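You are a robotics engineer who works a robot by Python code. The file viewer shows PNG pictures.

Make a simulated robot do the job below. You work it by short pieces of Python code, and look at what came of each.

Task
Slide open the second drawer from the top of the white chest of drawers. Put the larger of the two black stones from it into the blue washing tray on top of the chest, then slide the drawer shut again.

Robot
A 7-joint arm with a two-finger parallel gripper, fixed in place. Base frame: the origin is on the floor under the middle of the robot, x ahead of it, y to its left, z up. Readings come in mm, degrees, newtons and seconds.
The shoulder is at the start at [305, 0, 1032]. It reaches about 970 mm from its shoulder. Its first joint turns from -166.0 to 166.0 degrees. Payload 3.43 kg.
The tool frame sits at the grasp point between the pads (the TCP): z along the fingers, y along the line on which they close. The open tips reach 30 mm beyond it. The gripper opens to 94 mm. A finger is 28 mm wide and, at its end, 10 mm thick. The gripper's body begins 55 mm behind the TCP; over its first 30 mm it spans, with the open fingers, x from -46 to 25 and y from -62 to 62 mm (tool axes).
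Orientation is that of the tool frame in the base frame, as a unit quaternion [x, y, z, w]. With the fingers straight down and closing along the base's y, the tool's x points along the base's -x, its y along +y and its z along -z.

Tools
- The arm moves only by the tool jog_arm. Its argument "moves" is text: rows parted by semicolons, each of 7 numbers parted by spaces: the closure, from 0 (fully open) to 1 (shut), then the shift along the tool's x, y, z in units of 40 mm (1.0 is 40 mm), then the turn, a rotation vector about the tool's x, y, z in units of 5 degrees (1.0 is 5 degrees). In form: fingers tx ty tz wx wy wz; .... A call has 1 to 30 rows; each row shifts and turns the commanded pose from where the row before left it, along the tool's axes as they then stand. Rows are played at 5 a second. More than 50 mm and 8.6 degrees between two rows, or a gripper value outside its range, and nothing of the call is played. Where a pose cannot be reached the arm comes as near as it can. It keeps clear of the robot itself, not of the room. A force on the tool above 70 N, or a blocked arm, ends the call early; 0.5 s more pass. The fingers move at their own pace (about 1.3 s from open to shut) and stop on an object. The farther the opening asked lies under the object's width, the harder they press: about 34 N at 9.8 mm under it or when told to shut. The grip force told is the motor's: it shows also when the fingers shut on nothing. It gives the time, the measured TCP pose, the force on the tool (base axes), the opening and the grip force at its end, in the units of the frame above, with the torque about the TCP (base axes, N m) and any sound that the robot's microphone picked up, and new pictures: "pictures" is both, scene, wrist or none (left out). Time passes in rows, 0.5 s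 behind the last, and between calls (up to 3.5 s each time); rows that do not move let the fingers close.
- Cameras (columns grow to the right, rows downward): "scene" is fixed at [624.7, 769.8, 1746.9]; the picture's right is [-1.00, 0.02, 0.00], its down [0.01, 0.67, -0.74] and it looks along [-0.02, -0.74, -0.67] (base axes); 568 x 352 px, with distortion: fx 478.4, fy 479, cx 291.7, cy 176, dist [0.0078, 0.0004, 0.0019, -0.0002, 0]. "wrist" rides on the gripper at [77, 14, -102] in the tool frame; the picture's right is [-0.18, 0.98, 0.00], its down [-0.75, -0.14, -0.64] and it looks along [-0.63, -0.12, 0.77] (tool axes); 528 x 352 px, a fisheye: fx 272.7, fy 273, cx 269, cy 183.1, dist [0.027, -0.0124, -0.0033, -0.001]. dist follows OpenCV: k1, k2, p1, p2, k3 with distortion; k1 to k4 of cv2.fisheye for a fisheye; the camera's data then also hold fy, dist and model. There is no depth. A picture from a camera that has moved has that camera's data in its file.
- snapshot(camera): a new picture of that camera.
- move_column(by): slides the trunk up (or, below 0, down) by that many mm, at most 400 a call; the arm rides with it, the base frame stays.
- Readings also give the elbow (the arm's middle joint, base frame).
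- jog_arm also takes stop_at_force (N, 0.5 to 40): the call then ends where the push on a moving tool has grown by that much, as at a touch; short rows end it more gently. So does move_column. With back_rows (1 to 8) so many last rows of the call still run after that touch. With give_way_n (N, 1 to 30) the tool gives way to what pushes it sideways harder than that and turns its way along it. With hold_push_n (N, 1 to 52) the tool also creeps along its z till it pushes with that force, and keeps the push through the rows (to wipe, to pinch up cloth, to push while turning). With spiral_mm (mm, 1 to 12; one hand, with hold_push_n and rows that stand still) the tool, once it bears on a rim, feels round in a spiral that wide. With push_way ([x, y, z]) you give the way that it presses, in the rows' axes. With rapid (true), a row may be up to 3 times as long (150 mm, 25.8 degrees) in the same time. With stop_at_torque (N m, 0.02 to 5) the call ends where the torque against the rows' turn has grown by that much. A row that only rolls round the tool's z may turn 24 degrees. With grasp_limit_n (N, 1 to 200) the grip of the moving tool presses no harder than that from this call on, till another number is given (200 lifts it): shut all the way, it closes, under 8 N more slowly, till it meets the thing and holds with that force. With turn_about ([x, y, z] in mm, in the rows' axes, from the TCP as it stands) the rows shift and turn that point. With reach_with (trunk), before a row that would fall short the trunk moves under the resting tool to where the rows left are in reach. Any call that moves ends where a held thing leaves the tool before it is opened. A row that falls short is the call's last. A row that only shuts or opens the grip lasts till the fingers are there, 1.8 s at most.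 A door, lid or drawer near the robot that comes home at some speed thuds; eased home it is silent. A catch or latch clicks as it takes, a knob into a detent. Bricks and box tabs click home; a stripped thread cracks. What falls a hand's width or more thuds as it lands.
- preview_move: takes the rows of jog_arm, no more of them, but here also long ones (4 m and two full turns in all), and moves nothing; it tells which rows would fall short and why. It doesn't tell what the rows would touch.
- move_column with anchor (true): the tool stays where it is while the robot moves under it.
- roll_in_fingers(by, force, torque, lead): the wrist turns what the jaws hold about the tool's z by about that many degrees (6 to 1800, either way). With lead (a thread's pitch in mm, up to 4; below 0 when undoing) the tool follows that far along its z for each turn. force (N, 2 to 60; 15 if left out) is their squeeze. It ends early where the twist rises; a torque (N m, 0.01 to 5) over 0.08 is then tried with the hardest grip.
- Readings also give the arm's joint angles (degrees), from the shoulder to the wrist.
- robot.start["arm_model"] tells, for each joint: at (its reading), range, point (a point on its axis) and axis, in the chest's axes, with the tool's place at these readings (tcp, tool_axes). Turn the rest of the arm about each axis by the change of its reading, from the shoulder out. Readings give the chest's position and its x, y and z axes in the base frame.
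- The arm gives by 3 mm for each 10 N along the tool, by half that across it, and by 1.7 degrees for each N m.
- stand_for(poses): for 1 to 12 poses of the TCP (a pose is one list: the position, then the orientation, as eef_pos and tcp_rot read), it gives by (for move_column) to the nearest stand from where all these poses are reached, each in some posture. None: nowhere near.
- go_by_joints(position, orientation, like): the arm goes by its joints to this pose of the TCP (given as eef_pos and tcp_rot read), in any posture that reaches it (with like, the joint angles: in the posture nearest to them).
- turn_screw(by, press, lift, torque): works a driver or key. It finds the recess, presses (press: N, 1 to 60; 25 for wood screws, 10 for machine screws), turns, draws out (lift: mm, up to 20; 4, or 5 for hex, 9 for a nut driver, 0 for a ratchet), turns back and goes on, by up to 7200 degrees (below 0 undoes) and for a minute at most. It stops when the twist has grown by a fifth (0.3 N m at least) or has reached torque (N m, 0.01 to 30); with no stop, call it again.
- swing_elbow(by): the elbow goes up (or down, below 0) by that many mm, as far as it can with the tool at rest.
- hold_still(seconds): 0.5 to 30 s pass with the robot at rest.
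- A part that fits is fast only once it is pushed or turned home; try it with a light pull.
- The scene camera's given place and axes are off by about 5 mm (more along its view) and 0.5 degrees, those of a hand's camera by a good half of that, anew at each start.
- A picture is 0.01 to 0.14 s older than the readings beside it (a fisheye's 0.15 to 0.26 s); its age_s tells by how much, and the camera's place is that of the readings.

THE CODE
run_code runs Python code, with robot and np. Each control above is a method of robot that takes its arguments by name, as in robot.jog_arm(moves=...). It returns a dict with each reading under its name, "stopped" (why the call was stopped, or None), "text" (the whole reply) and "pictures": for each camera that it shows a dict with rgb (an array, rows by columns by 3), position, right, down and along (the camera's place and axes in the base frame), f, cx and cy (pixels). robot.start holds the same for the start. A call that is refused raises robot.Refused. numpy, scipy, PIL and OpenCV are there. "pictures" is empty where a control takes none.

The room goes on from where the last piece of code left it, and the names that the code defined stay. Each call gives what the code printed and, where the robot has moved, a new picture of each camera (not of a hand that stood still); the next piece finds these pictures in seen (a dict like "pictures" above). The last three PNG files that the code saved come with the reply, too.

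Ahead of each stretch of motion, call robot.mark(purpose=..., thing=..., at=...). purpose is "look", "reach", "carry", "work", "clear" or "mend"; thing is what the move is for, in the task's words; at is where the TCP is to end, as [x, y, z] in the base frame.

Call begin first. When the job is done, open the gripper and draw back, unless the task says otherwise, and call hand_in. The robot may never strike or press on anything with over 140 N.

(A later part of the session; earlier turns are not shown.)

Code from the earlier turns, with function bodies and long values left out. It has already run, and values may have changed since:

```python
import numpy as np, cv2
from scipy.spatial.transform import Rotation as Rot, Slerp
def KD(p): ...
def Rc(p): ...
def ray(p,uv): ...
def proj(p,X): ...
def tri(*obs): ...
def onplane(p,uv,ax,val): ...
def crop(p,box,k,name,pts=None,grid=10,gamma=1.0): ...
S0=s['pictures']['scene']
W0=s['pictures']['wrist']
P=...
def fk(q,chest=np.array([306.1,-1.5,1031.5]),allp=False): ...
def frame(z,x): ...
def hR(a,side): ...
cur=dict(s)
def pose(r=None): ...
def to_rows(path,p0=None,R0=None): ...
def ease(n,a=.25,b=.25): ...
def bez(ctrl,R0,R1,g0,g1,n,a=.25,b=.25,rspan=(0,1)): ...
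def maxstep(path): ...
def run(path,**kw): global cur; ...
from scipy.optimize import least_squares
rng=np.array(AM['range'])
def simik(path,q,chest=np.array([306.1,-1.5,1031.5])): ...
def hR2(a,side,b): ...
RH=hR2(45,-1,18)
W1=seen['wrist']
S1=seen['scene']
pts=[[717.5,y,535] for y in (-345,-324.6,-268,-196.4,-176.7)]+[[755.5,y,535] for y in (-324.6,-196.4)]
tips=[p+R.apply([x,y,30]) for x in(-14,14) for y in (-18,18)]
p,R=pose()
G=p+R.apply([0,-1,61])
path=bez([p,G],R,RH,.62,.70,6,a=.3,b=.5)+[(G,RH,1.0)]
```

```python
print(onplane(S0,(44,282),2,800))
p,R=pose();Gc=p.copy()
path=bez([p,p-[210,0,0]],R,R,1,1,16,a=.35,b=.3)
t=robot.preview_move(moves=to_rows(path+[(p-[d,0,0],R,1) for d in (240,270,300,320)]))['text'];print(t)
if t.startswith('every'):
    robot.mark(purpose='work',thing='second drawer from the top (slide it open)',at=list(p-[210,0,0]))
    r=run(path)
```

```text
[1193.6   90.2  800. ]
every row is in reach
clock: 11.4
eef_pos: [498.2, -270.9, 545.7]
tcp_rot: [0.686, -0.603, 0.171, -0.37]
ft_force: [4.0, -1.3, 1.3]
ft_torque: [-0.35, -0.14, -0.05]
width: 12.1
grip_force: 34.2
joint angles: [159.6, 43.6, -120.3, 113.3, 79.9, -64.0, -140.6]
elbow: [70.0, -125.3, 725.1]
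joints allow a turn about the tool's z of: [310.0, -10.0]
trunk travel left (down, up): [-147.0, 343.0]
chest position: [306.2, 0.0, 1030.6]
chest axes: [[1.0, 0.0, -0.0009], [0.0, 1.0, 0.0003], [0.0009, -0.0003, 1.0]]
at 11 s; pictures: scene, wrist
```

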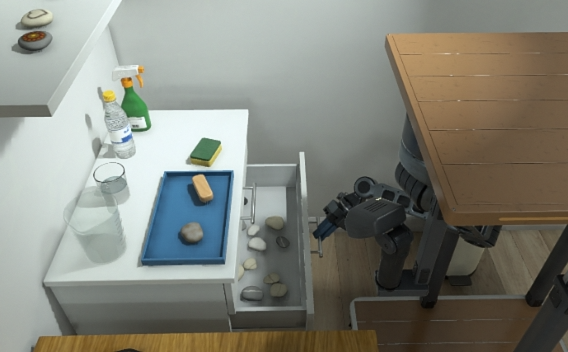

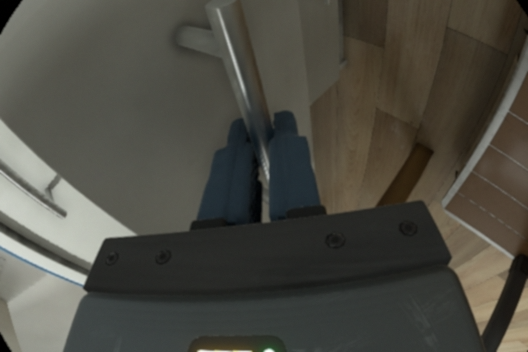

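```python
def avgsnap(cam,n=6):
    ims=[]
    for i in range(n):
        r=robot.snapshot(camera=cam);p=r['pictures'][cam];ims.append(p['rgb'].astype(float))
    p=dict(p);p['rgb']=np.mean(ims,0).round().astype(np.uint8);return p
S2=seen['scene']
crop(S2,(220,145,335,335),7,'a.png',gamma=.8)
```

```text
at 11 s; pictures: a.png
```

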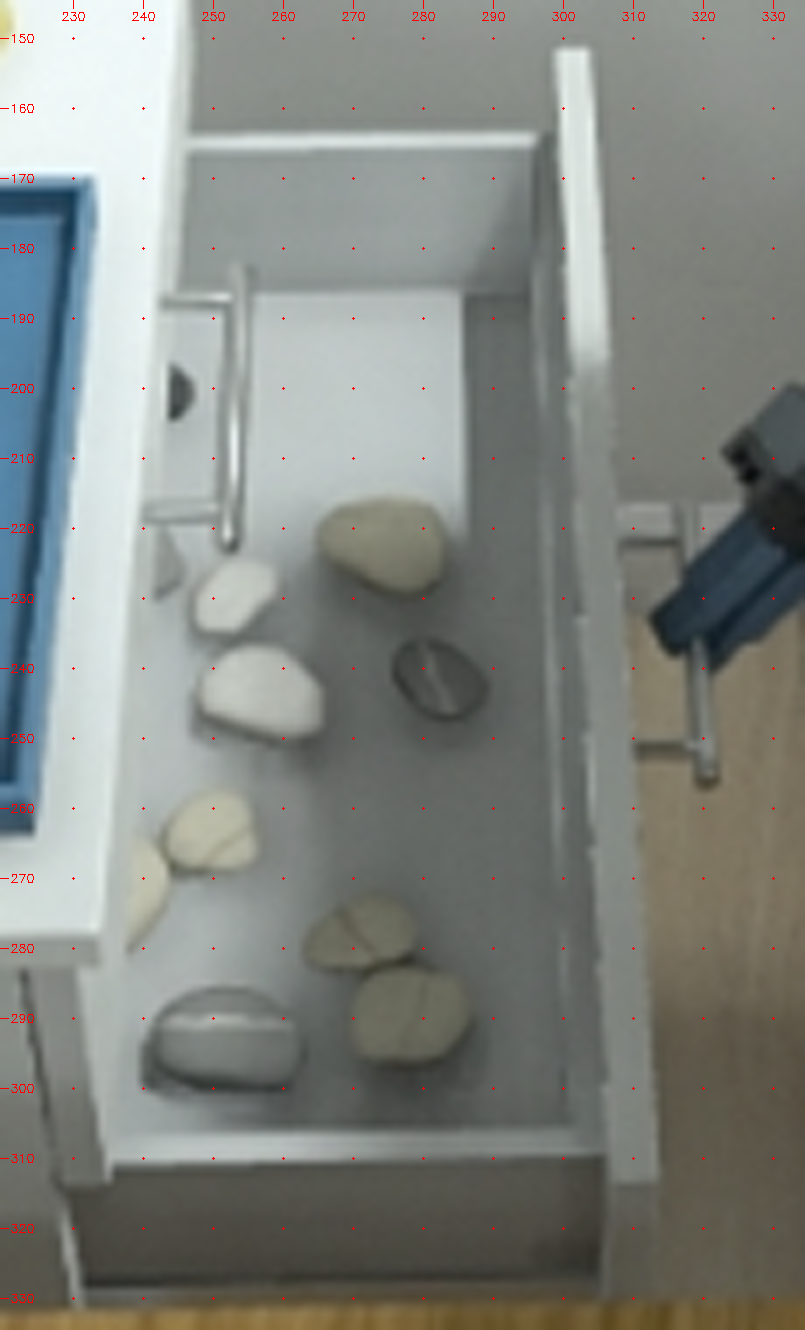

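```python
p,R=pose()
path=bez([p,p-[110,0,0]],R,R,1,1,22,a=0,b=0)
t=robot.preview_move(moves=to_rows(path))['text'];print(t)
if t.startswith('every'):
    robot.mark(purpose='work',thing='second drawer from the top (slide it open)',at=list(p-[110,0,0]))
    r=run(path,stop_at_force=14)
    S3=robot.snapshot(camera='scene')['pictures']['scene']
    crop(S3,(220,145,365,335),7,'a.png',gamma=.8)
```

```text
would fall short: row 6, 7, 8, 9, 10, 11, 12, 13, 14, 15, 16, 17, 18, 19, 20, 21, 22 (row 6: the arm would meet the robot's body; short by 3.0 mm and 0.0 degrees; another posture of the arm reaches the last pose; with reach_with the robot looks for a place from which the rows are in reach)
at 11 s; pictures: scene, wrist
```

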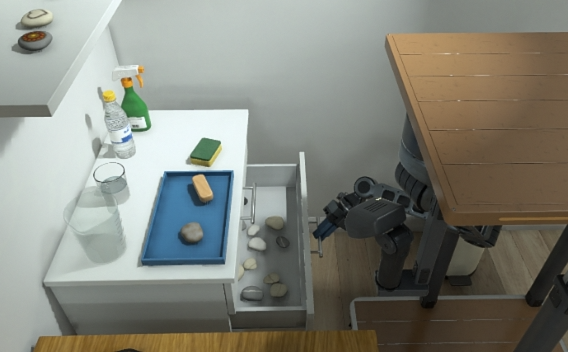

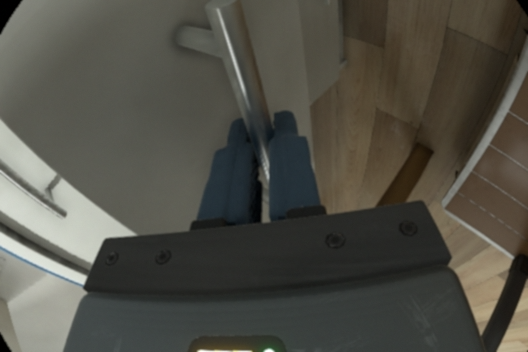

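```python
p,R=pose();q0=np.array(cur['joint angles']);ch=np.array(cur['chest position'])
def manifold(p,R,q,zs,ch=ch):
    for ez in zs:
        def f(x):
            X,RT,pts=fk(x,ch,True);return np.r_[X-p,5*np.degrees((Rot.from_matrix(RT)*R.inv()).as_rotvec()),.3*(pts[3][2]-ez)]
        r=least_squares(f,np.clip(q,rng[:,0]+.01,rng[:,1]-.01),bounds=(rng[:,0],rng[:,1]));q=r.x
        print(ez,q.round(),round(np.linalg.norm(r.fun[:6]),1),fk(q,ch,True)[2][3].round())
manifold(p,R,q0,range(725,1060,40))
print();manifold(p-[100,0,0],R,q0,range(725,1060,40))
for n in (3,4,6,10):
    print(n,robot.preview_move(moves=to_rows(bez([p,p-[110,0,0]],R,R,1,1,n,a=0,b=0)))['text'][:150])
```

```text
725 [ 160.   43. -120.  113.   80.  -64. -141.] 0.0 [  71. -122.  725.]
765 [ 153.   52. -123.  113.   85.  -54. -139.] 0.0 [  51. -167.  765.]
805 [ 147.   59. -127.  113.   90.  -44. -139.] 0.0 [  44. -210.  805.]
845 [ 140.   66. -131.  113.   96.  -34. -140.] 0.0 [  49. -251.  845.]
885 [ 134.   73. -135.  113.  105.  -24. -144.] 0.0 [  65. -290.  885.]
925 [ 126.   79. -141.  113.  124.  -14. -157.] 0.0 [  94. -327.  925.]
965 [ 122.   82. -144.  113.  142.  -10. -172.] 2.8 [ 113. -345.  947.]
1005 [ 121.   83. -145.  114.  143.   -9. -172.] 7.6 [ 119. -350.  955.]
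1045 [ 120.   85. -145.  115.  144.   -8. -172.] 12.2 [ 124. -355.  962.]

725 [ 164.   56. -125.  112.   93.  -60. -153.] 9.0 [   4. -119.  789.]
765 [ 164.   58. -126.  113.   94.  -58. -153.] 4.4 [  -1. -120.  796.]
805 [ 164.   59. -127.  113.   95.  -56. -153.] 0.0 [  -6. -123.  805.]
845 [ 157.   66. -131.  113.  102.  -46. -155.] 0.0 [ -14. -164.  845.]
885 [ 151.   73. -136.  113.  110.  -36. -159.] 0.0 [ -10. -207.  885.]
925 [ 143.   79. -141.  113.  124.  -27. -169.] 0.0 [   6. -251.  925.]
965 [ 140.   82. -143.  114.  130.  -23. -172.] 4.2 [  16. -268.  942.]
1005 [ 139.   83. -144.  115.  131.  -21. -172.] 9.3 [  22. -277.  952.]
1045 [ 137.   85. -145.  116.  132.  -19. -172.] 14.2 [  27. -285.  962.]
3 would fall short: row 1, 2, 3 (row 1: the arm would meet the robot's body; short by 11.0 mm and 0.0 degrees; another posture of the arm reaches the la
4 would fall short: row 2, 3, 4 (row 2: the arm would meet the robot's body; short by 28.0 mm and 0.0 degrees; another posture of the arm reaches the la
6 would fall short: row 2, 3, 4, 5, 6 (row 2: the arm would meet the robot's body; short by 10.0 mm and 0.0 degrees; another posture of the arm reaches 
10 would fall short: row 3, 4, 5, 6, 7, 8, 9, 10 (row 3: the arm would meet the robot's body; short by 7.0 mm and 0.0 degrees; another posture of the arm
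at 11 s; pictures: scene, wrist
```

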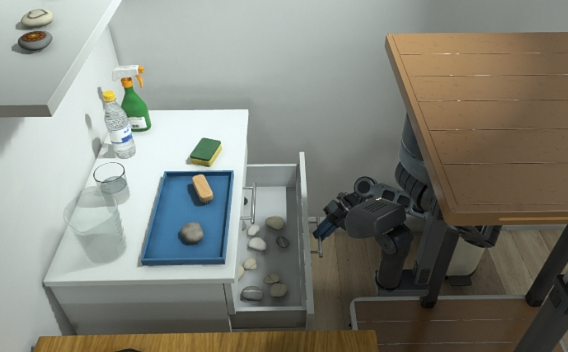

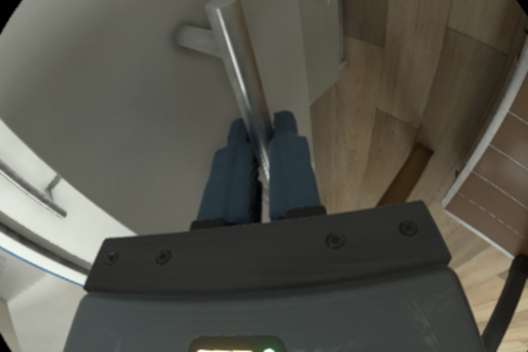

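```python
robot.mark(purpose='work',thing='second drawer from the top (slide it open)',at=list(p-[110,0,0]))
r=robot.swing_elbow(by=130);cur=r;print(r['text'])
p,R=pose()
path=bez([p,p-[110,0,0]],R,R,1,1,22,a=0,b=0)
t=robot.preview_move(moves=to_rows(path))['text'];print(t)
if t.startswith('every') and r['width']>8:
    r=run(path,stop_at_force=14)
    S3=robot.snapshot(camera='scene')['pictures']['scene']
    crop(S3,(220,145,365,335),7,'a.png',gamma=.8)
```

```text
clock: 11.9
eef_pos: [498.2, -270.9, 545.7]
tcp_rot: [0.686, -0.603, 0.171, -0.37]
ft_force: [3.6, -0.5, 1.1]
ft_torque: [-0.53, -0.07, -0.28]
width: 12.1
grip_force: 34.1
joint angles: [159.6, 43.6, -120.3, 113.3, 79.9, -64.0, -140.6]
elbow: [70.0, -125.3, 725.1]
out of reach, approached as far as the arm can: row 1
trunk travel left (down, up): [-147.0, 343.0]
chest position: [306.1, 0.0, 1030.6]
chest axes: [[1.0, 0.0, -0.0009], [0.0, 1.0, 0.0003], [0.0009, -0.0003, 1.0]]
would fall short: row 6, 7, 8, 9, 10, 11, 12, 13, 14, 15, 16, 17, 18, 19, 20, 21, 22 (row 6: the arm would meet the robot's body; short by 3.0 mm and 0.0 degrees; another posture of the arm reaches the last pose; with reach_with the robot looks for a place from which the rows are in reach)
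at 12 s; pictures: scene, wrist
```

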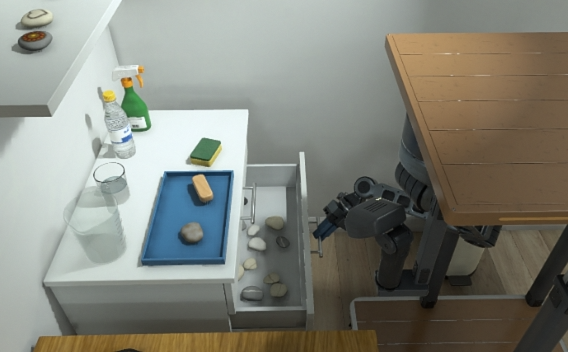

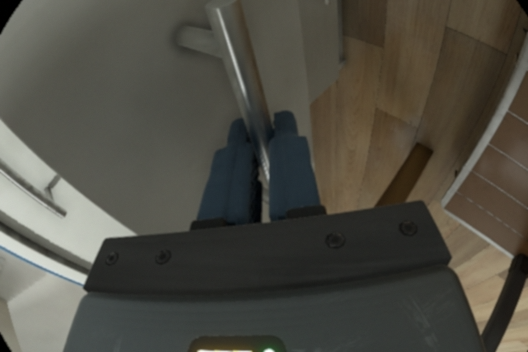

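```python
S3=seen['scene']
X,RT,pts=fk(cur['joint angles'],ch,True);print(np.round(pts))
leg=[[100,-205,z] for z in range(200,1300,100)]
crop(S3,(300,90,568,352),4,'a.png',pts=proj(S3,pts+leg),gamma=.65,grid=20)
p,R=pose();bar=p+R.apply([0,0,13])
for da in (0,8,15,20):
  for db in (-15,0,10,20):
    path=[]
    for u in np.arange(1,23)/22:
        Ru=hR2(45+da*u,-1,18+db*u)*RH.inv()*R
        path.append((bar-[110*u,0,0]-Ru.apply([0,0,13]),Ru,1))
    t=robot.preview_move(moves=to_rows(path))['text']
    print(da,db,t[:30],t[t.find('('):][:170])
```

```text
[[ 3.050e+02  1.000e+00  1.132e+03]
 [ 3.050e+02  1.000e+00  1.032e+03]
 [ 2.270e+02 -2.800e+01  9.440e+02]
 [ 7.000e+01 -1.230e+02  7.260e+02]
 [ 1.540e+02 -2.030e+02  6.910e+02]
 [ 3.590e+02 -3.320e+02  6.840e+02]
 [ 4.070e+02 -3.110e+02  6.370e+02]]
0 -15 would fall short: row 6, 7, 8, (row 6: the arm would meet the robot's body; short by 5.0 mm and 1.0 degrees; another posture of the arm reaches the last pose; with reach_with the robot looks for a plac
0 0 would fall short: row 6, 7, 8, (row 6: the arm would meet the robot's body; short by 3.0 mm and 0.0 degrees; another posture of the arm reaches the last pose; with reach_with the robot looks for a plac
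0 10 would fall short: row 7, 8, 9, (row 7: the arm would meet the robot's body; short by 4.0 mm and 0.0 degrees; another posture of the arm reaches the last pose; with reach_with the robot looks for a plac
0 20 would fall short: row 11, 12,  (row 11: the arm would meet the robot's body; short by 5.0 mm and 1.0 degrees; another posture of the arm reaches the last pose; with reach_with the robot looks for a pla
8 -15 would fall short: row 6, 7, 8, (row 6: the arm would meet the robot's body; short by 4.0 mm and 1.0 degrees; another posture of the arm reaches the last pose; with reach_with the robot looks for a plac
8 0 would fall short: row 8, 9, 10 (row 8: the arm would meet the robot's body; short by 5.0 mm and 0.0 degrees; another posture of the arm reaches the last pose; with reach_with the robot looks for a plac
8 10 would fall short: row 9, 10, 1 (row 9: the arm would meet the robot's body; short by 3.0 mm and 0.0 degrees; another posture of the arm reaches the last pose; with reach_with the robot looks for a plac
8 20 every row is in reach h
15 -15 would fall short: row 7, 8, 9, (row 7: the arm would meet the robot's body; short by 5.0 mm and 1.0 degrees; another posture of the arm reaches the last pose; with reach_with the robot looks for a plac
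15 0 would fall short: row 8, 9, 10 (row 8: the arm would meet the robot's body; short by 5.0 mm and 1.0 degrees; another posture of the arm reaches the last pose; with reach_with the robot looks for a plac
15 10 would fall short: row 12, 13,  (row 12: the arm would meet the robot's body; short by 5.0 mm and 1.0 degrees; another posture of the arm reaches the last pose; with reach_with the robot looks for a pla
15 20 every row is in reach h
20 -15 would fall short: row 8, 9, 10 (row 8: the arm would meet the robot's body; short by 5.0 mm and 1.0 degrees; another posture of the arm reaches the last pose; with reach_with the robot looks for a plac
20 0 would fall short: row 10, 11,  (row 10: the arm would meet the robot's body; short by 4.0 mm and 1.0 degrees; another posture of the arm reaches the last pose; with reach_with the robot looks for a pla
20 10 would fall short: row 18, 19,  (row 18: the arm would meet the robot's body; short by 4.0 mm and 1.0 degrees; another posture of the arm reaches the last pose; with reach_with the robot looks for a pla
20 20 every row is in reach h
at 12 s; pictures: scene, wrist, a.png
```

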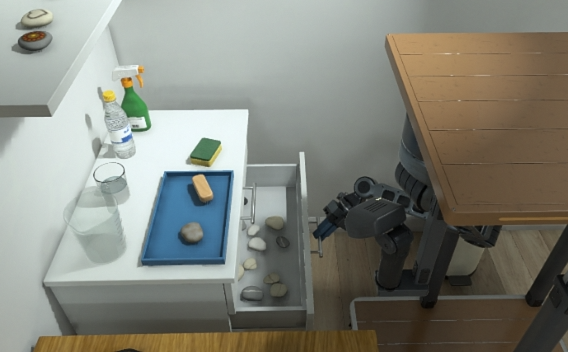

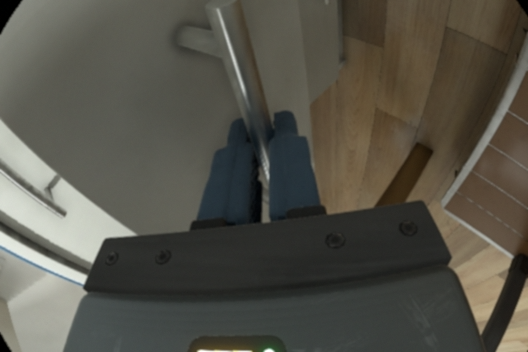

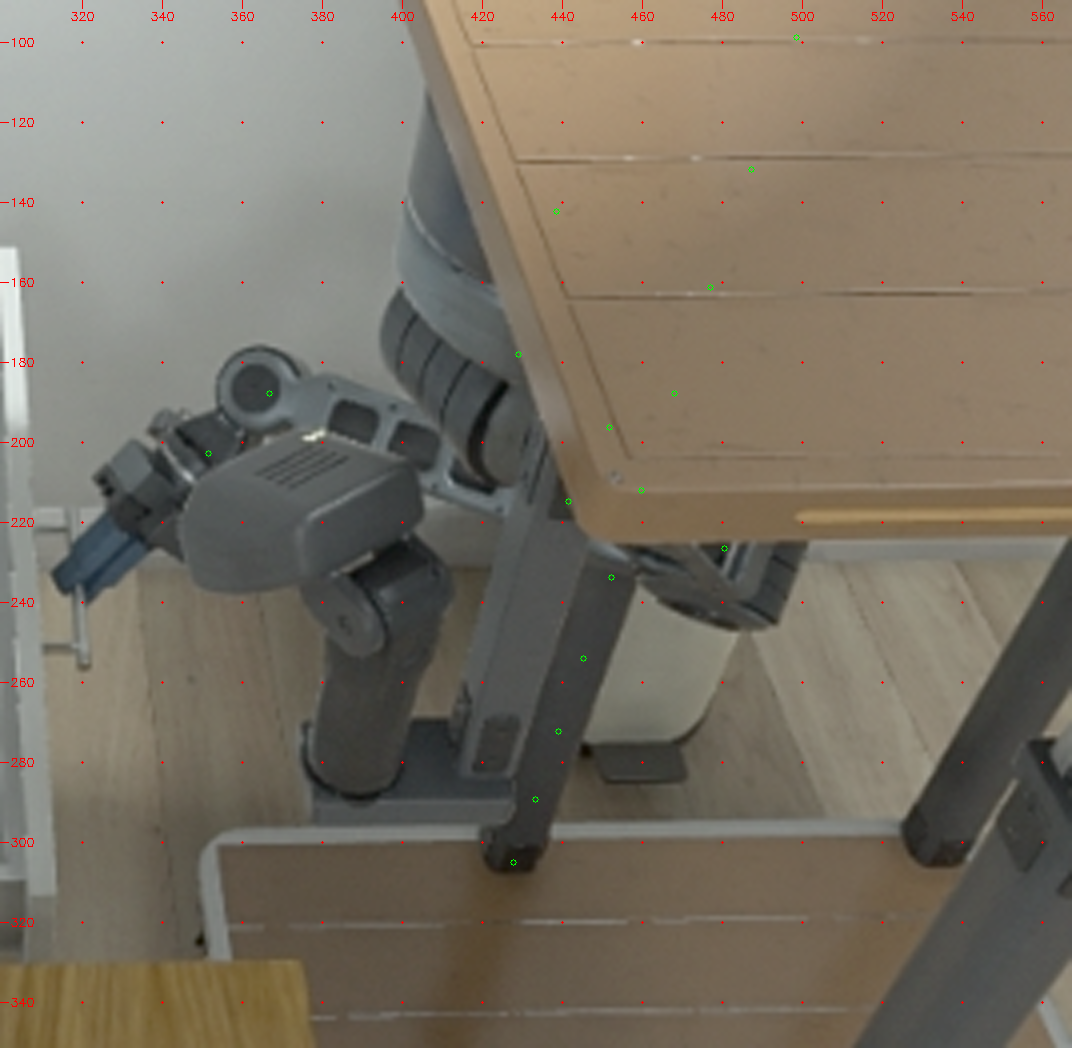

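```python
def pullpath(dx,da,db,n=22):
    path=[]
    for u in np.arange(1,n+1)/n:
        Ru=hR2(45+da*u,-1,18+db*u)*RH.inv()*R
        path.append((bar-[dx*u,0,0]-Ru.apply([0,0,13]),Ru,1))
    return path
print(robot.preview_move(moves=to_rows(pullpath(110,8,20))))
Rq=frame([-1,0,0],[0,0,1])
for z in (400,500,600,700,800,900,1000):
    print(z,[robot.stand_for(poses=[[40,y,z]+list(Rq.as_quat())])['text'] for y in (-400,-320,-220,-120)])
```

```text
{'stopped': None, 'text': 'every row is in reach', 'every row is in reach': '', 'pictures': {}}
400 ['by: -100.0', 'by: None', 'by: None', 'by: -100.0']
500 ['by: -100.0', 'by: None', 'by: None', 'by: 0.0']
600 ['by: 0.0', 'by: None', 'by: None', 'by: 0.0']
700 ['by: 0.0', 'by: None', 'by: None', 'by: 0.0']
800 ['by: 0.0', 'by: None', 'by: None', 'by: 100.0']
900 ['by: 0.0', 'by: None', 'by: None', 'by: 200.0']
1000 ['by: 0.0', 'by: None', 'by: None', 'by: 300.0']
at 12 s; pictures: scene, wrist
```

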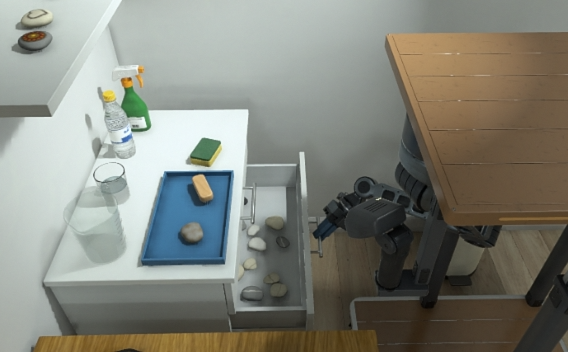

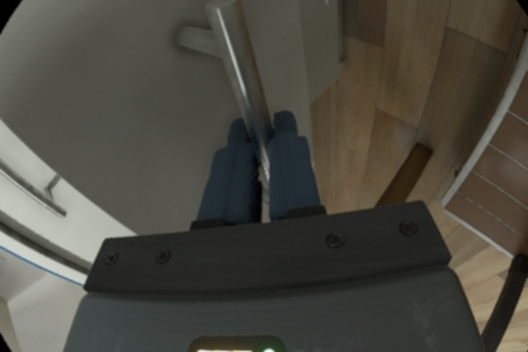

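```python
post=np.array([80,-255.])
def pdist(q,ch):
    pts=fk(q,ch,True)[2];d=1e9
    for a,b in zip(pts[1:-1],pts[2:]):
        a=a[:2];b=b[:2];t=np.clip((post-a)@(b-a)/((b-a)@(b-a)+1e-9),0,1);d=min(d,np.linalg.norm(a+t*(b-a)-post))
    return d
print('now',pdist(q0,ch))
def solve_q1(p,R,q1,ch,q):
    def f(x):
        X,RT=fk(np.r_[q1,x],ch);return np.r_[X-p,5*np.degrees((Rot.from_matrix(RT)*R.inv()).as_rotvec())]
    r=least_squares(f,np.clip(q[1:],rng[1:,0]+.01,rng[1:,1]-.01),bounds=(rng[1:,0],rng[1:,1]));return np.r_[q1,r.x],np.linalg.norm(r.fun)
for dx,da,db,dz in [(25,0,0,0),(50,0,9,0),(85,15.5,7.7,0),(110,0,0,0),(110,8,20,0),(110,15,20,0),(110,0,0,50),(110,0,0,100),(110,0,0,150),(110,0,0,200),(0,0,0,150),(0,0,0,200),(-210,0,0,150),(-210,0,0,200)]:
    pp,RR,_=pullpath(dx,da,db)[-1];c=ch+[0,0,dz]
    print(dx,da,db,dz)
    for q1 in (162,140,110):
        q,e=solve_q1(pp,RR,q1,c,q0);print('    ',q.round(),round(e,1),fk(q,c,True)[2][3].round(),round(pdist(q,c)))
print('dark stone',onplane(S3,(247,200),2,475),'floor',onplane(S3,(270,164.3),1,-575),onplane(S3,(270,186),1,-569))
```

```text
now 88.56865082974508
25 0 0 0
     [ 162.   46. -122.  113.   83.  -63. -144.] 0.0 [  52. -117.  739.] 77
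     [ 140.   71. -134.  113.  104.  -29. -146.] 0.0 [  38. -260.  874.] 23
     [ 110.   89. -147.  113.  152.   -7. -172.] 61.1 [ 188. -384.  991.] 138
50 0 9 0
     [ 162.   43. -116.  108.   89.  -77. -150.] 0.0 [  65. -114.  727.] 73
     [ 140.   71. -133.  108.  118.  -41. -160.] 0.0 [  39. -260.  875.] 26
     [ 110.   89. -147.  109.  152.  -20. -172.] 72.7 [ 187. -384.  991.] 138
85 15.5 7.7 0
     [ 162.   44. -114.  113.   78.  -86. -137.] 0.0 [  60. -116.  732.] 72
     [ 140.   74. -131.  113.  100.  -47. -136.] 0.0 [  33. -266.  897.] 27
     [ 110.   92. -147.  110.  134.  -24. -149.] 58.9 [ 187. -386. 1015.] 138
110 0 0 0
     [ 162.   63. -129.  113.   99.  -52. -155.] 0.0 [ -16. -136.  826.] 23
     [ 140.   82. -144.  114.  130.  -23. -172.] 9.5 [  17. -271.  947.] 33
     [ 110.   92. -147.  110.  149.  -17. -168.] 128.2 [ 187. -386. 1012.] 138
110 8 20 0
     [ 162.   40. -108.  103.   88.  -98. -150.] 0.0 [  81. -111.  714.] 69
     [ 140.   73. -131.  103.  121.  -58. -160.] 0.0 [  36. -264.  886.] 26
     [ 110.   88. -147.   99.  152.  -43. -172.] 77.9 [ 188. -384.  985.] 138
110 15 20 0
     [ 162.   35. -105.  104.   80. -106. -144.] 0.0 [ 105. -104.  696.] 92
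     [ 140.   71. -129.  104.  113.  -61. -149.] 0.0 [  39. -263.  879.] 25
     [ 110.   89. -147.   99.  149.  -43. -167.] 62.3 [ 188. -384.  990.] 138
110 0 0 50
     [ 162.   58. -130.  106.   98.  -52. -161.] 0.0 [   2. -129.  847.] 32
     [ 140.   76. -145.  107.  126.  -24. -172.] 14.1 [  26. -263.  953.] 32
     [ 110.   83. -147.  100.  148.  -22. -172.] 131.2 [ 190. -379. 1002.] 139
110 0 0 100
     [ 162.   53. -131.   97.   98.  -53. -167.] 0.0 [  24. -122.  867.] 44
     [ 140.   70. -145.  100.  122.  -26. -172.] 20.9 [  39. -252.  961.] 22
     [ 110.   76. -147.   91.  144.  -25. -172.] 131.1 [ 195. -365. 1000.] 140
110 0 0 150
     [ 162.   47. -131.   89.   96.  -54. -172.] 5.0 [  51. -113.  888.] 60
     [ 140.   63. -144.   92.  119.  -28. -172.] 29.8 [  56. -239.  971.] 3
     [ 110.   68. -147.   82.  141.  -26. -172.] 128.5 [ 201. -347. 1003.] 141
110 0 0 200
     [ 162.   42. -130.   82.   91.  -55. -172.] 23.9 [  78. -105.  914.] 80
     [ 140.   57. -143.   84.  115.  -31. -172.] 41.0 [  76. -223.  984.] 20
     [ 110.   62. -147.   74.  138.  -26. -172.] 124.9 [ 209. -326. 1013.] 143
0 0 0 150
     [ 162.   31. -122.   88.   78.  -62. -163.] 0.0 [136. -89. 825.] 142
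     [ 140.   50. -133.   88.  104.  -36. -164.] 0.0 [ 102. -208.  900.] 51
     [ 110.   67. -147.   90.  142.  -11. -172.] 52.1 [ 202. -344.  996.] 141
0 0 0 200
     [ 162.   24. -118.   77.   76.  -64. -172.] 0.8 [174. -78. 857.] 169
     [ 140.   43. -130.   77.  105.  -40. -172.] 1.5 [ 130. -185.  918.] 84
     [ 110.   61. -147.   83.  138.  -12. -172.] 56.3 [ 210. -324. 1010.] 143
-210 0 0 150
     [ 162.  -15.  -92.   78.   33.  -81. -172.] 15.5 [417.  -4. 793.] 341
     [ 140.    1.  -90.   82.   49.  -69. -159.] 31.8 [325. -34. 779.] 330
     [ 110.   33. -103.   74.   84.  -41. -146.] 0.0 [ 269. -211.  839.] 194
-210 0 0 200
     [ 162.  -11.  -97.   72.   38.  -72. -172.] 31.9 [393. -12. 837.] 341
     [ 140.    1.  -90.   75.   51.  -63. -164.] 44.8 [327. -32. 829.] 332
     [ 110.   22.  -90.   66.   77.  -47. -157.] 13.2 [ 291. -153.  858.] 234
dark stone [ 764.1 -492.1  475. ] floor [ 676.2 -575.   577.6] [ 679.3 -569.   472. ]
at 12 s; pictures: none, as the robot has not moved
```

```python
Wc=seen['wrist']
for uv in [(103,238),(424,201),(84,290),(451,258)]:
    o,d=ray(Wc,uv);o=R.inv().apply(o-p);d=R.inv().apply(d)
    print((o+d*(-55-o[2])/d[2]).round(),(o+d*(25-o[0])/d[0]).round())
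for da,db in((10,18),(12,18),(12,20),(14,18)):
    path=pullpath(110,da,db);pp,RR,_=path[-1]
    q,e=solve_q1(pp,RR,162,ch,q0)
    cs=[pp+RR.apply(c) for c in [(25,-62,-55),(25,-52,-55),(14,-16,30)]]
    print(da,db,round(pdist(q,ch)),q.round(),np.round(cs-(bar-[110,0,0]))[:,0],robot.preview_move(moves=to_rows(path))['text'][:100])
```

```text
[ 24. -49. -55.] [ 25. -48. -56.]
[ 23.  47. -55.] [ 25.  46. -57.]
[-12. -91. -55.] [ 25. -46. -75.]
[-11.  68. -55.] [ 25.  46. -75.]
10 18 65 [ 162.   42. -110.  105.   87.  -95. -148.] [27. 18. 26.] would fall short: row 18, 19, 20, 21, 22 (row 18: the arm would meet the robot's body; short by 4.0 
12 18 70 [ 162.   40. -109.  105.   85.  -97. -146.] [29. 21. 25.] every row is in reach
12 20 81 [ 162.   37. -106.  104.   83. -102. -146.] [30. 22. 25.] every row is in reach
14 18 76 [ 162.   39. -108.  106.   82. -100. -144.] [31. 23. 25.] every row is in reach
at 12 s; pictures: scene, wrist
```

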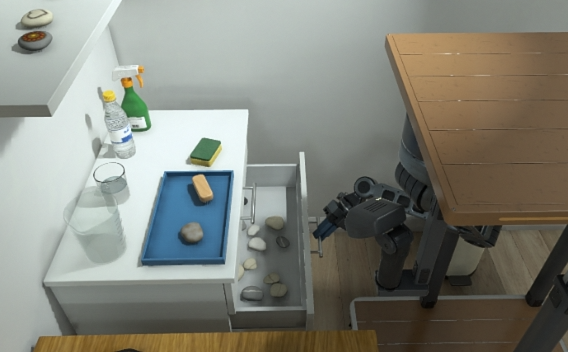

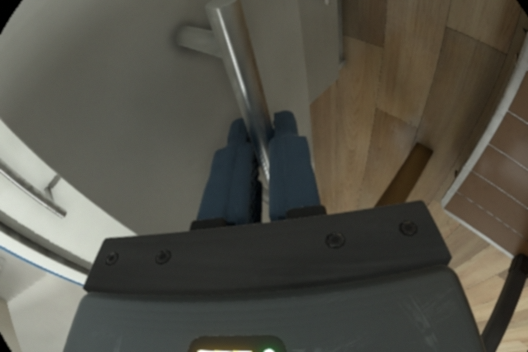

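```python
path=pullpath(110,14,19)
t=robot.preview_move(moves=to_rows(path))['text'];print(t)
if t.startswith('every'):
    robot.mark(purpose='work',thing='second drawer from the top (slide it open)',at=list(path[-1][0]))
    r=run(path,stop_at_force=15)
    S4=avgsnap('scene',4)
    crop(S4,(220,145,365,335),7,'a.png',gamma=.8)
```

```text
every row is in reach
clock: 16.8
eef_pos: [392.0, -274.6, 547.3]
tcp_rot: [0.707, -0.587, -0.029, -0.393]
ft_force: [3.1, 1.4, 2.2]
ft_torque: [-0.61, -0.18, -0.18]
width: 12.1
grip_force: 34.1
joint angles: [162.5, 37.0, -106.4, 105.3, 81.2, -102.5, -144.4]
elbow: [93.3, -108.1, 703.1]
joints allow a turn about the tool's z of: [310.0, 0.0]
trunk travel left (down, up): [-147.0, 343.0]
chest position: [306.1, 0.0, 1030.5]
chest axes: [[1.0, 0.0, -0.0009], [0.0, 1.0, 0.0003], [0.0009, -0.0003, 1.0]]
at 17 s; pictures: scene, wrist, a.png
```

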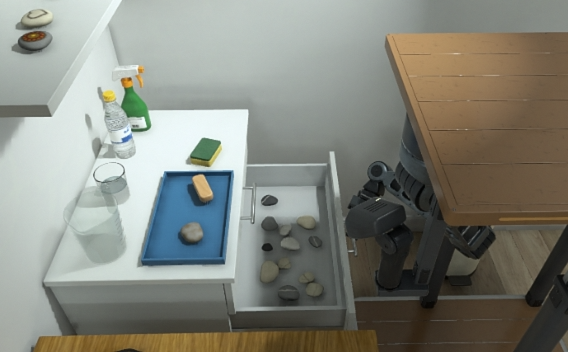

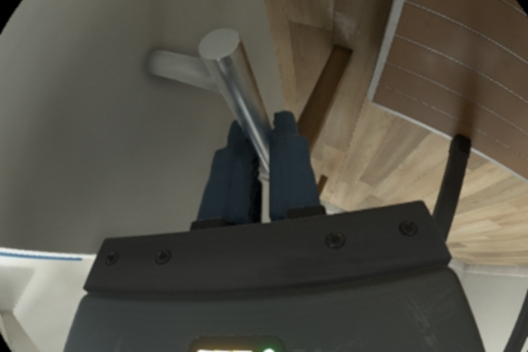

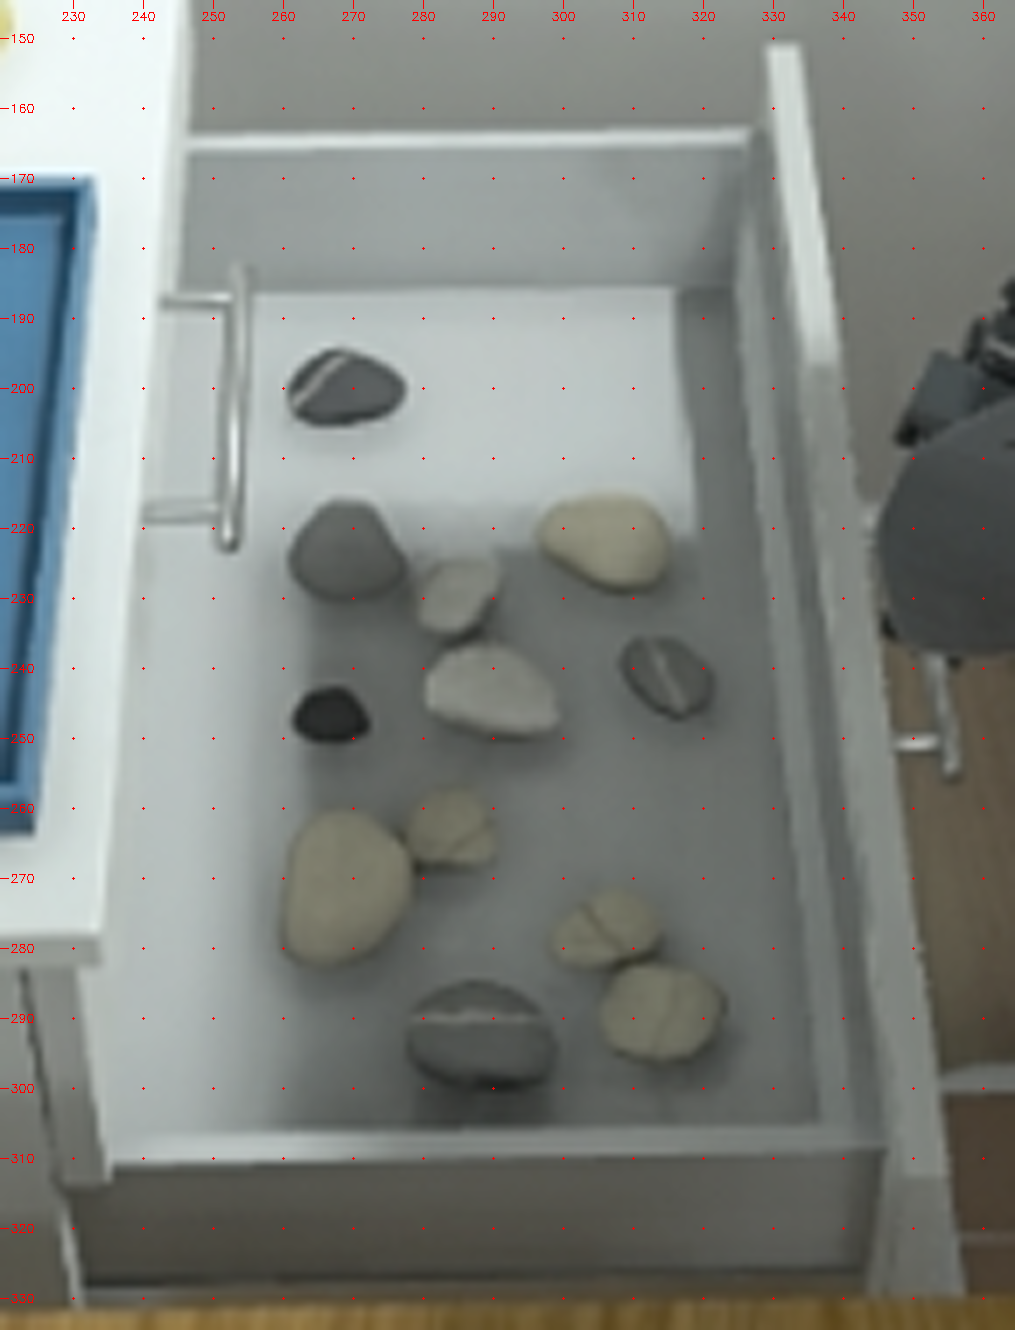

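```python
st={'dark veined':(269,200),'small black':(267,246.5),'grey':(269,223),'grey vein small':(315,241),'grey vein big':(288,292),'white1':(285,230),'white2':(290,243),'beige':(306,222)}
for k,uv in st.items(): print(k,onplane(S4,uv,2,485),S4['rgb'][int(uv[1]):int(uv[1])+3,int(uv[0])+1:int(uv[0])+4].mean((0,1)).round())
p,R=pose();Gopen=p.copy();Ropen=R;zo=R.apply([0,0,1])
def camat(p,R):
    pc,Rcur=pose();w=dict(seen['wrist']);D=R*Rcur.inv()
    w['position']=p+D.apply(w['position']-pc)
    for k in('right','down','along'): w[k]=D.apply(w[k])
    return w
test=[[470,20,485],[600,20,485],[720,20,485],[690,-490,485],[695,-250,485],[830,-260,485],[830,20,485],[830,-540,485]]
for pv,Rv in [([560,-350,740],frame([0,.1,-1],[-1,-.3,0])),([540,-350,740],frame([0,.15,-1],[-1,-.6,0])),([540,-360,740],frame([.1,.1,-1],[-1,-.6,0])),([540,-360,740],frame([0,0,-1],[-1,-.4,0]))]:
    print(proj(camat(np.array(pv,float),Rv),test).round().tolist())
    a=p-zo*35
    path=[(p,R,.7)]+bez([p,a],R,R,.7,.7,3,a=.8,b=0)+bez([a,a-zo*50+[15,0,20],[420,-360,740],pv],R,Rv,.7,.5,14,a=0,b=.3)
    print(maxstep(path),robot.preview_move(moves=to_rows(path))['text'])
```

```text
dark veined [ 681.6 -480.3  485. ] [70. 75. 75.]
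small black [ 685.3 -260.9  485. ] [26. 28. 27.]
grey [ 680.  -366.4  485. ] [65. 69. 66.]
grey vein small [ 522.5 -281.2  485. ] [64. 67. 63.]
grey vein big [617.6 -80.6 485. ] [62. 65. 62.]
white1 [ 624.  -332.7  485. ] [100. 103.  95.]
white2 [ 607.7 -274.3  485. ] [107. 111. 102.]
beige [ 549.3 -368.3  485. ] [120. 121. 102.]
[[481.0, 42.0], [457.0, 108.0], [433.0, 162.0], [151.0, 135.0], [306.0, 141.0], [288.0, 203.0], [411.0, 202.0], [138.0, 201.0]]
[24.2  7.8] would fall short: row 10, 11, 12, 13, 14, 15, 16, 17 (row 10: the arm would meet the robot's body; short by 21.0 mm and 7.0 degrees; another posture of the arm reaches the last pose; with reach_with the robot looks for a place from which the rows are in reach)
[[455.0, 90.0], [418.0, 145.0], [385.0, 190.0], [121.0, 121.0], [271.0, 153.0], [242.0, 208.0], [358.0, 223.0], [95.0, 183.0]]
[22.7  6.8] would fall short: row 10, 11, 12, 13, 14, 15, 16, 17 (row 10: the arm would meet the robot's body; short by 23.0 mm and 7.0 degrees; another posture of the arm reaches the last pose; with reach_with the robot looks for a place from which the rows are in reach)
[[478.0, 90.0], [437.0, 142.0], [400.0, 183.0], [141.0, 102.0], [289.0, 140.0], [257.0, 192.0], [371.0, 214.0], [112.0, 162.0]]
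[22.8  6.6] would fall short: row 10, 11, 12, 13, 14, 15, 16, 17 (row 10: the arm would meet the robot's body; short by 23.0 mm and 7.0 degrees; another posture of the arm reaches the last pose; with reach_with the robot looks for a place from which the rows are in reach)
[[500.0, 85.0], [467.0, 146.0], [436.0, 195.0], [168.0, 135.0], [317.0, 161.0], [290.0, 217.0], [410.0, 231.0], [146.0, 195.0]]
[22.8  7.5] would fall short: row 10, 11, 12, 13, 14, 15, 16, 17 (row 10: the arm would meet the robot's body; short by 10.0 mm and 3.0 degrees; another posture of the arm reaches the last pose; with reach_with the robot looks for a place from which the rows are in reach)
at 17 s; pictures: scene, wrist
```

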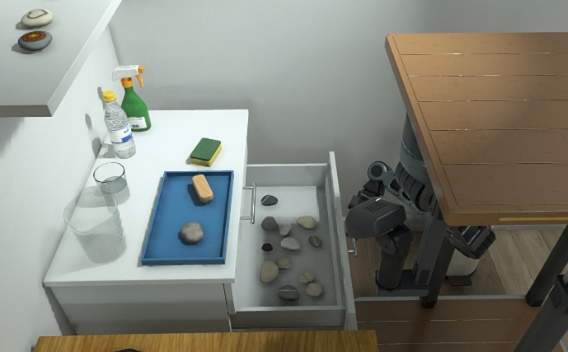

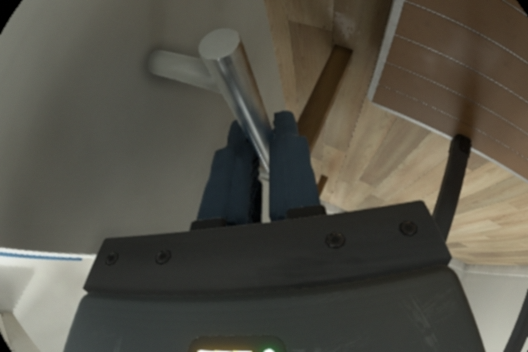

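```python
from scipy.interpolate import CubicSpline, PchipInterpolator
from scipy.spatial.transform import RotationSpline
def spline(wps,n,a=.2,b=.25,lever=4.5):
    Pp=np.array([w[0] for w in wps],float);Rs=Rot.concatenate([w[1] for w in wps]);g=[w[2] for w in wps]
    d=[max(np.linalg.norm(Pp[i+1]-Pp[i]),lever*np.degrees((Rs[i].inv()*Rs[i+1]).magnitude())) for i in range(len(wps)-1)]
    t=np.r_[0,np.cumsum(d)];t/=t[-1]
    cs=PchipInterpolator(t,Pp);Rm=Rs[len(wps)//2];rs=PchipInterpolator(t,(Rs*Rm.inv()).as_rotvec())
    return [(cs(u),Rot.from_rotvec(rs(u))*Rm,float(np.interp(u,t,g))) for u in ease(n,a,b)]
def hR3(a,b,yaw): return hR2(a,-1,b)*Rot.from_rotvec([0,0,np.radians(yaw)])
def feas(pp,RR,q,c=None):
    c=ch if c is None else c;o=''
    for q1 in range(164,90,-4):
        qq,e=solve_q1(pp,RR,q1,c,q)
        o+=('x' if e>1 else 'p' if pdist(qq,c)<72 else '.')
        if e<30:q=qq
    return o
qc=np.array(cur['joint angles'])
print(hR3(90,0,90).as_matrix().round(2))
wps=[(p,R,.7),(p-zo*35,R,.7),([378,-325,630],hR3(64,34,0),.7),([420,-335,680],hR3(68,28,5),.7),([490,-345,700],hR3(76,18,30),.6),([560,-360,715],hR3(84,6,60),.5)]
path=spline(wps,18)
for pp,RR,g in path: print(pp.round(),(pp-RR.apply([0,0,205])).round(),feas(pp,RR,qc))
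print(maxstep(path),robot.preview_move(moves=to_rows(path))['text'])
```

```text
[[-1. -0.  0.]
 [-0.  1.  0.]
 [-0. -0. -1.]]
[ 389. -278.  550.] [ 303. -398.  691.] .ppppppppppxxxxxxxx
[ 382. -286.  559.] [ 296. -407.  701.] .ppppppppppxxxxxxxx
[ 377. -299.  576.] [ 291. -419.  718.] x.ppppppppxxxxxxxxx
[ 378. -315.  605.] [ 297. -433.  751.] xx.xxxxxxxxxxxxxxxx
[ 379. -326.  634.] [ 305. -440.  788.] xxxpxxxxxxxxxxxxxxx
[ 399. -332.  664.] [ 328. -436.  826.] xxxxpxxxxxxxxxxxxxx
[ 423. -336.  681.] [ 356. -431.  850.] xxxxxxxxxxxxxxxxxxx
[ 441. -338.  688.] [ 378. -426.  863.] xxxxxxpxxxxxxxxxxxx
[ 458. -340.  693.] [ 400. -420.  873.] xxxxxxxpxxxxxxxxxxx
[ 474. -343.  696.] [ 422. -414.  881.] xxxxxxxx.xxxxxxxxxx
[ 490. -345.  700.] [ 442. -408.  889.] xxxxxxxxx.xxxxxxxxx
[ 505. -348.  704.] [ 463. -403.  896.] xxxxxxxxxx.xxxxxxxx
[ 520. -351.  707.] [ 483. -397.  903.] xxxxxxxxxx.xxxxxxxx
[ 535. -354.  710.] [ 503. -392.  909.] xxxxxxxxxxx.xxxxxxx
[ 546. -356.  712.] [ 519. -387.  913.] xxxxxxxxxxxx.xxxxxx
[ 554. -358.  714.] [ 530. -384.  916.] xxxxxxxxxxxx.xxxxxx
[ 558. -360.  715.] [ 536. -382.  917.] xxxxxxxxxxxxxxxxxxx
[ 560. -360.  715.] [ 539. -381.  918.] xxxxxxxxxxxxx.xxxxx
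[36.2  8. ] would fall short: row 5, 7, 8, 9, 10 (row 5: the arm would meet the robot's body; short by 28.0 mm and 3.0 degrees; another posture of the arm reaches the last pose; with reach_with the robot looks for a place from which the rows are in reach)
at 17 s; pictures: scene, wrist
```

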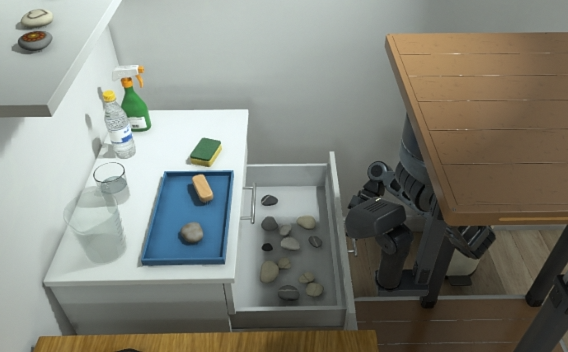

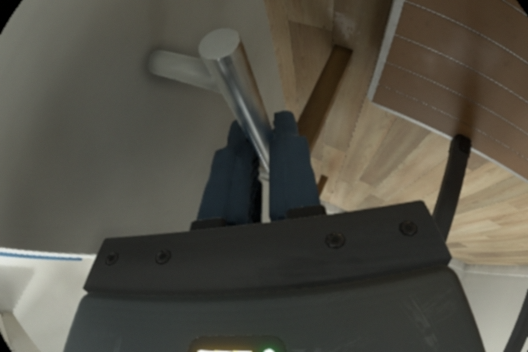

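```python
wps=[(p,R,.7),(p-zo*35,R,.7),([385,-310,625],hR3(62,47,0),.7),([435,-315,680],hR3(66,50,8),.7),([510,-335,700],hR3(75,32,30),.6),([560,-370,705],hR3(82,8,60),.5)]
path=spline(wps,22)
for pp,RR,g in path: print(pp.round(),(pp-RR.apply([0,0,205])).round(),feas(pp,RR,qc))
print(maxstep(path),robot.preview_move(moves=to_rows(path))['text'])
```

```text
[ 390. -277.  549.] [ 304. -398.  691.] .ppppppppppxxxxxxxx
[ 384. -284.  556.] [ 298. -405.  697.] .ppppppppppxxxxxxxx
[ 378. -293.  568.] [ 291. -414.  709.] xpppppppppxxxxxxxxx
[ 378. -302.  588.] [ 296. -429.  726.] xxpppppppppxxxxxxxx
[ 383. -309.  617.] [ 315. -456.  743.] xxxxppppppp.xxxxxxx
[ 394. -312.  643.] [ 332. -466.  764.] xxxxxpppppp..xxxxxx
[ 417. -313.  668.] [ 360. -470.  787.] xxxxxxpxxxxxxxxxxxx
[ 438. -315.  681.] [ 385. -472.  802.] xxxxxxxpxxxxxxxxxxx
[ 454. -318.  687.] [ 404. -470.  815.] xxxxxxxxxxxxxxxxxxx
[ 470. -322.  692.] [ 421. -466.  830.] xxxxxxxxxxxxxxxxxxx
[ 485. -326.  696.] [ 437. -459.  844.] xxxxxxxxx.xxxxxxxxx
[ 498. -330.  698.] [ 452. -451.  857.] xxxxxxxxxxxxxxxxxxx
[ 510. -335.  700.] [ 465. -444.  868.] xxxxxxxxxx.xxxxxxxx
[ 520. -340.  701.] [ 476. -437.  876.] xxxxxxxxxx.xxxxxxxx
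[ 530. -345.  702.] [ 488. -430.  884.] xxxxxxxxxxx.xxxxxxx
[ 538. -350.  703.] [ 499. -423.  891.] xxxxxxxxxxx.xxxxxxx
[ 546. -356.  704.] [ 510. -416.  897.] xxxxxxxxxxxx.xxxxxx
[ 552. -361.  705.] [ 518. -410.  901.] xxxxxxxxxxxx.xxxxxx
[ 556. -365.  705.] [ 524. -405.  903.] xxxxxxxxxxxx.xxxxxx
[ 558. -368.  705.] [ 529. -401.  905.] xxxxxxxxxxxx..xxxxx
[ 560. -369.  705.] [ 531. -399.  906.] xxxxxxxxxxxx..xxxxx
[ 560. -370.  705.] [ 532. -399.  906.] xxxxxxxxxxxx..xxxxx
[33.6  7.5] would fall short: row 5, 6, 8, 9 (row 5: the arm would meet the robot's body; short by 23.0 mm and 6.0 degrees; another posture of the arm reaches the last pose; with reach_with the robot looks for a place from which the rows are in reach)
at 17 s; pictures: scene, wrist
```

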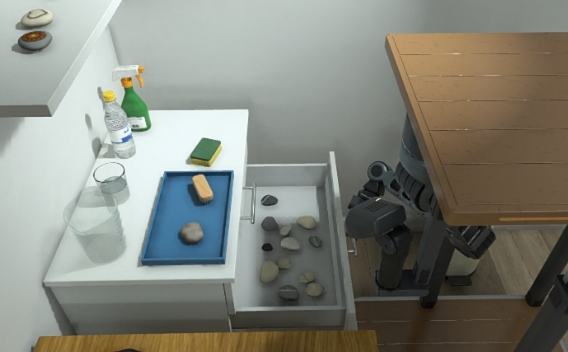

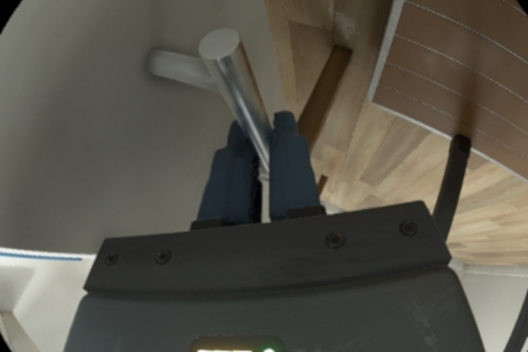

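```python
c2=ch+[0,0,110]
a0=p-zo*32+[0,0,110]
Rv=frame([.12,.05,-1],[-1,-.5,0])
wps=[(a0,R,.7),([460,-305,690],hR3(62,28,8),.7),([555,-370,700],Rv,.5)]
path=spline(wps,14)
Rs=frame([.22,-.1,-1],[-1,0,0])
path+= [(np.array([650,-465,600.]),Rs,0),(np.array([680,-478,505.]),Rs,0),(np.array([640,-400,800.]),Rs,0),(np.array([720,-300,900.]),Rs,0),(np.array([820,-130,845.]),frame([.22,-.05,-1],[-1,0,0]),0),(np.array([920,-130,845.]),frame([.22,-.05,-1],[-1,0,0]),0)]
path+=[(np.array([405,y,z]),frame([.3,0,-1],[-1,0,0]),0) for y in(-260,-400) for z in (690,610)]
for pp,RR,g in path: print(pp.round(),(pp-RR.apply([0,0,205])).round(),feas(pp,RR,qc,c2))
print(proj(camat(np.array([555,-370,700.]),Rv),test).round().tolist())
rel=[(p,R,.7)]+bez([p,p-zo*32],R,R,.7,.7,4,a=.5,b=.4)
print(robot.preview_move(moves=to_rows(rel))['text'])
```

```text
[ 386. -294.  680.] [ 300. -413.  823.] x.pppppppppxxxxxxxx
[ 408. -297.  683.] [ 322. -410.  831.] x.ppppppppp.xxxxxxx
[ 442. -301.  688.] [ 356. -405.  842.] xxxxxxxxxxxxxxxxxxx
[ 466. -307.  691.] [ 381. -400.  853.] xxxxxxxxxxxxxxxxxxx
[ 484. -313.  693.] [ 401. -395.  861.] xxxx.xxxxxxxxxxxxxx
[ 500. -319.  694.] [ 421. -390.  870.] xxxxx.xxxxxxxxxxxxx
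[ 515. -326.  696.] [ 441. -386.  878.] xxxxxx..xxxxxxxxxxx
[ 528. -334.  697.] [ 460. -382.  885.] xxxxxxx...xxxxxxxxx
[ 539. -341.  698.] [ 478. -379.  891.] xxxxxxxx....xxxxxxx
[ 547. -350.  699.] [ 496. -377.  896.] xxxxxxxxx.....xxxxx
[ 552. -358.  700.] [ 512. -377.  900.] xxxxxxxxxx.....xxxx
[ 554. -365.  700.] [ 523. -378.  902.] xxxxxxxxxxx....xxxx
[ 555. -369.  700.] [ 529. -380.  903.] xxxxxxxxxxx....xxxx
[ 555. -370.  700.] [ 531. -380.  903.] xxxxxxxxxxx....xxxx
[ 650. -465.  600.] [ 606. -445.  799.] xxxxxxxxxxxxxxxx...
[ 680. -478.  505.] [ 636. -458.  704.] xxxxxxxxxxxxxxxxxxx
[ 640. -400.  800.] [ 596. -380.  999.] xxxxxxxxxxxxxxx....
[ 720. -300.  900.] [ 676. -280. 1099.] .xxxxxxxxxxxxxxxxxx
[ 820. -130.  845.] [ 776. -120. 1045.] xxxx..xxxxxxxxxxxxx
[ 920. -130.  845.] [ 876. -120. 1045.] ....xxxxxxxxxxxxxxx
[ 405 -260  690] [ 346. -260.  886.] .ppppppppppxxxxxxxx
[ 405 -260  610] [ 346. -260.  806.] ..pppppppxxxxxxxxxx
[ 405 -400  690] [ 346. -400.  886.] xxx........xxxxxxxx
[ 405 -400  610] [ 346. -400.  806.] x..................
[[516.0, 89.0], [473.0, 146.0], [435.0, 190.0], [154.0, 113.0], [318.0, 149.0], [283.0, 203.0], [403.0, 222.0], [128.0, 176.0]]
every row is in reach
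at 17 s; pictures: scene, wrist
```

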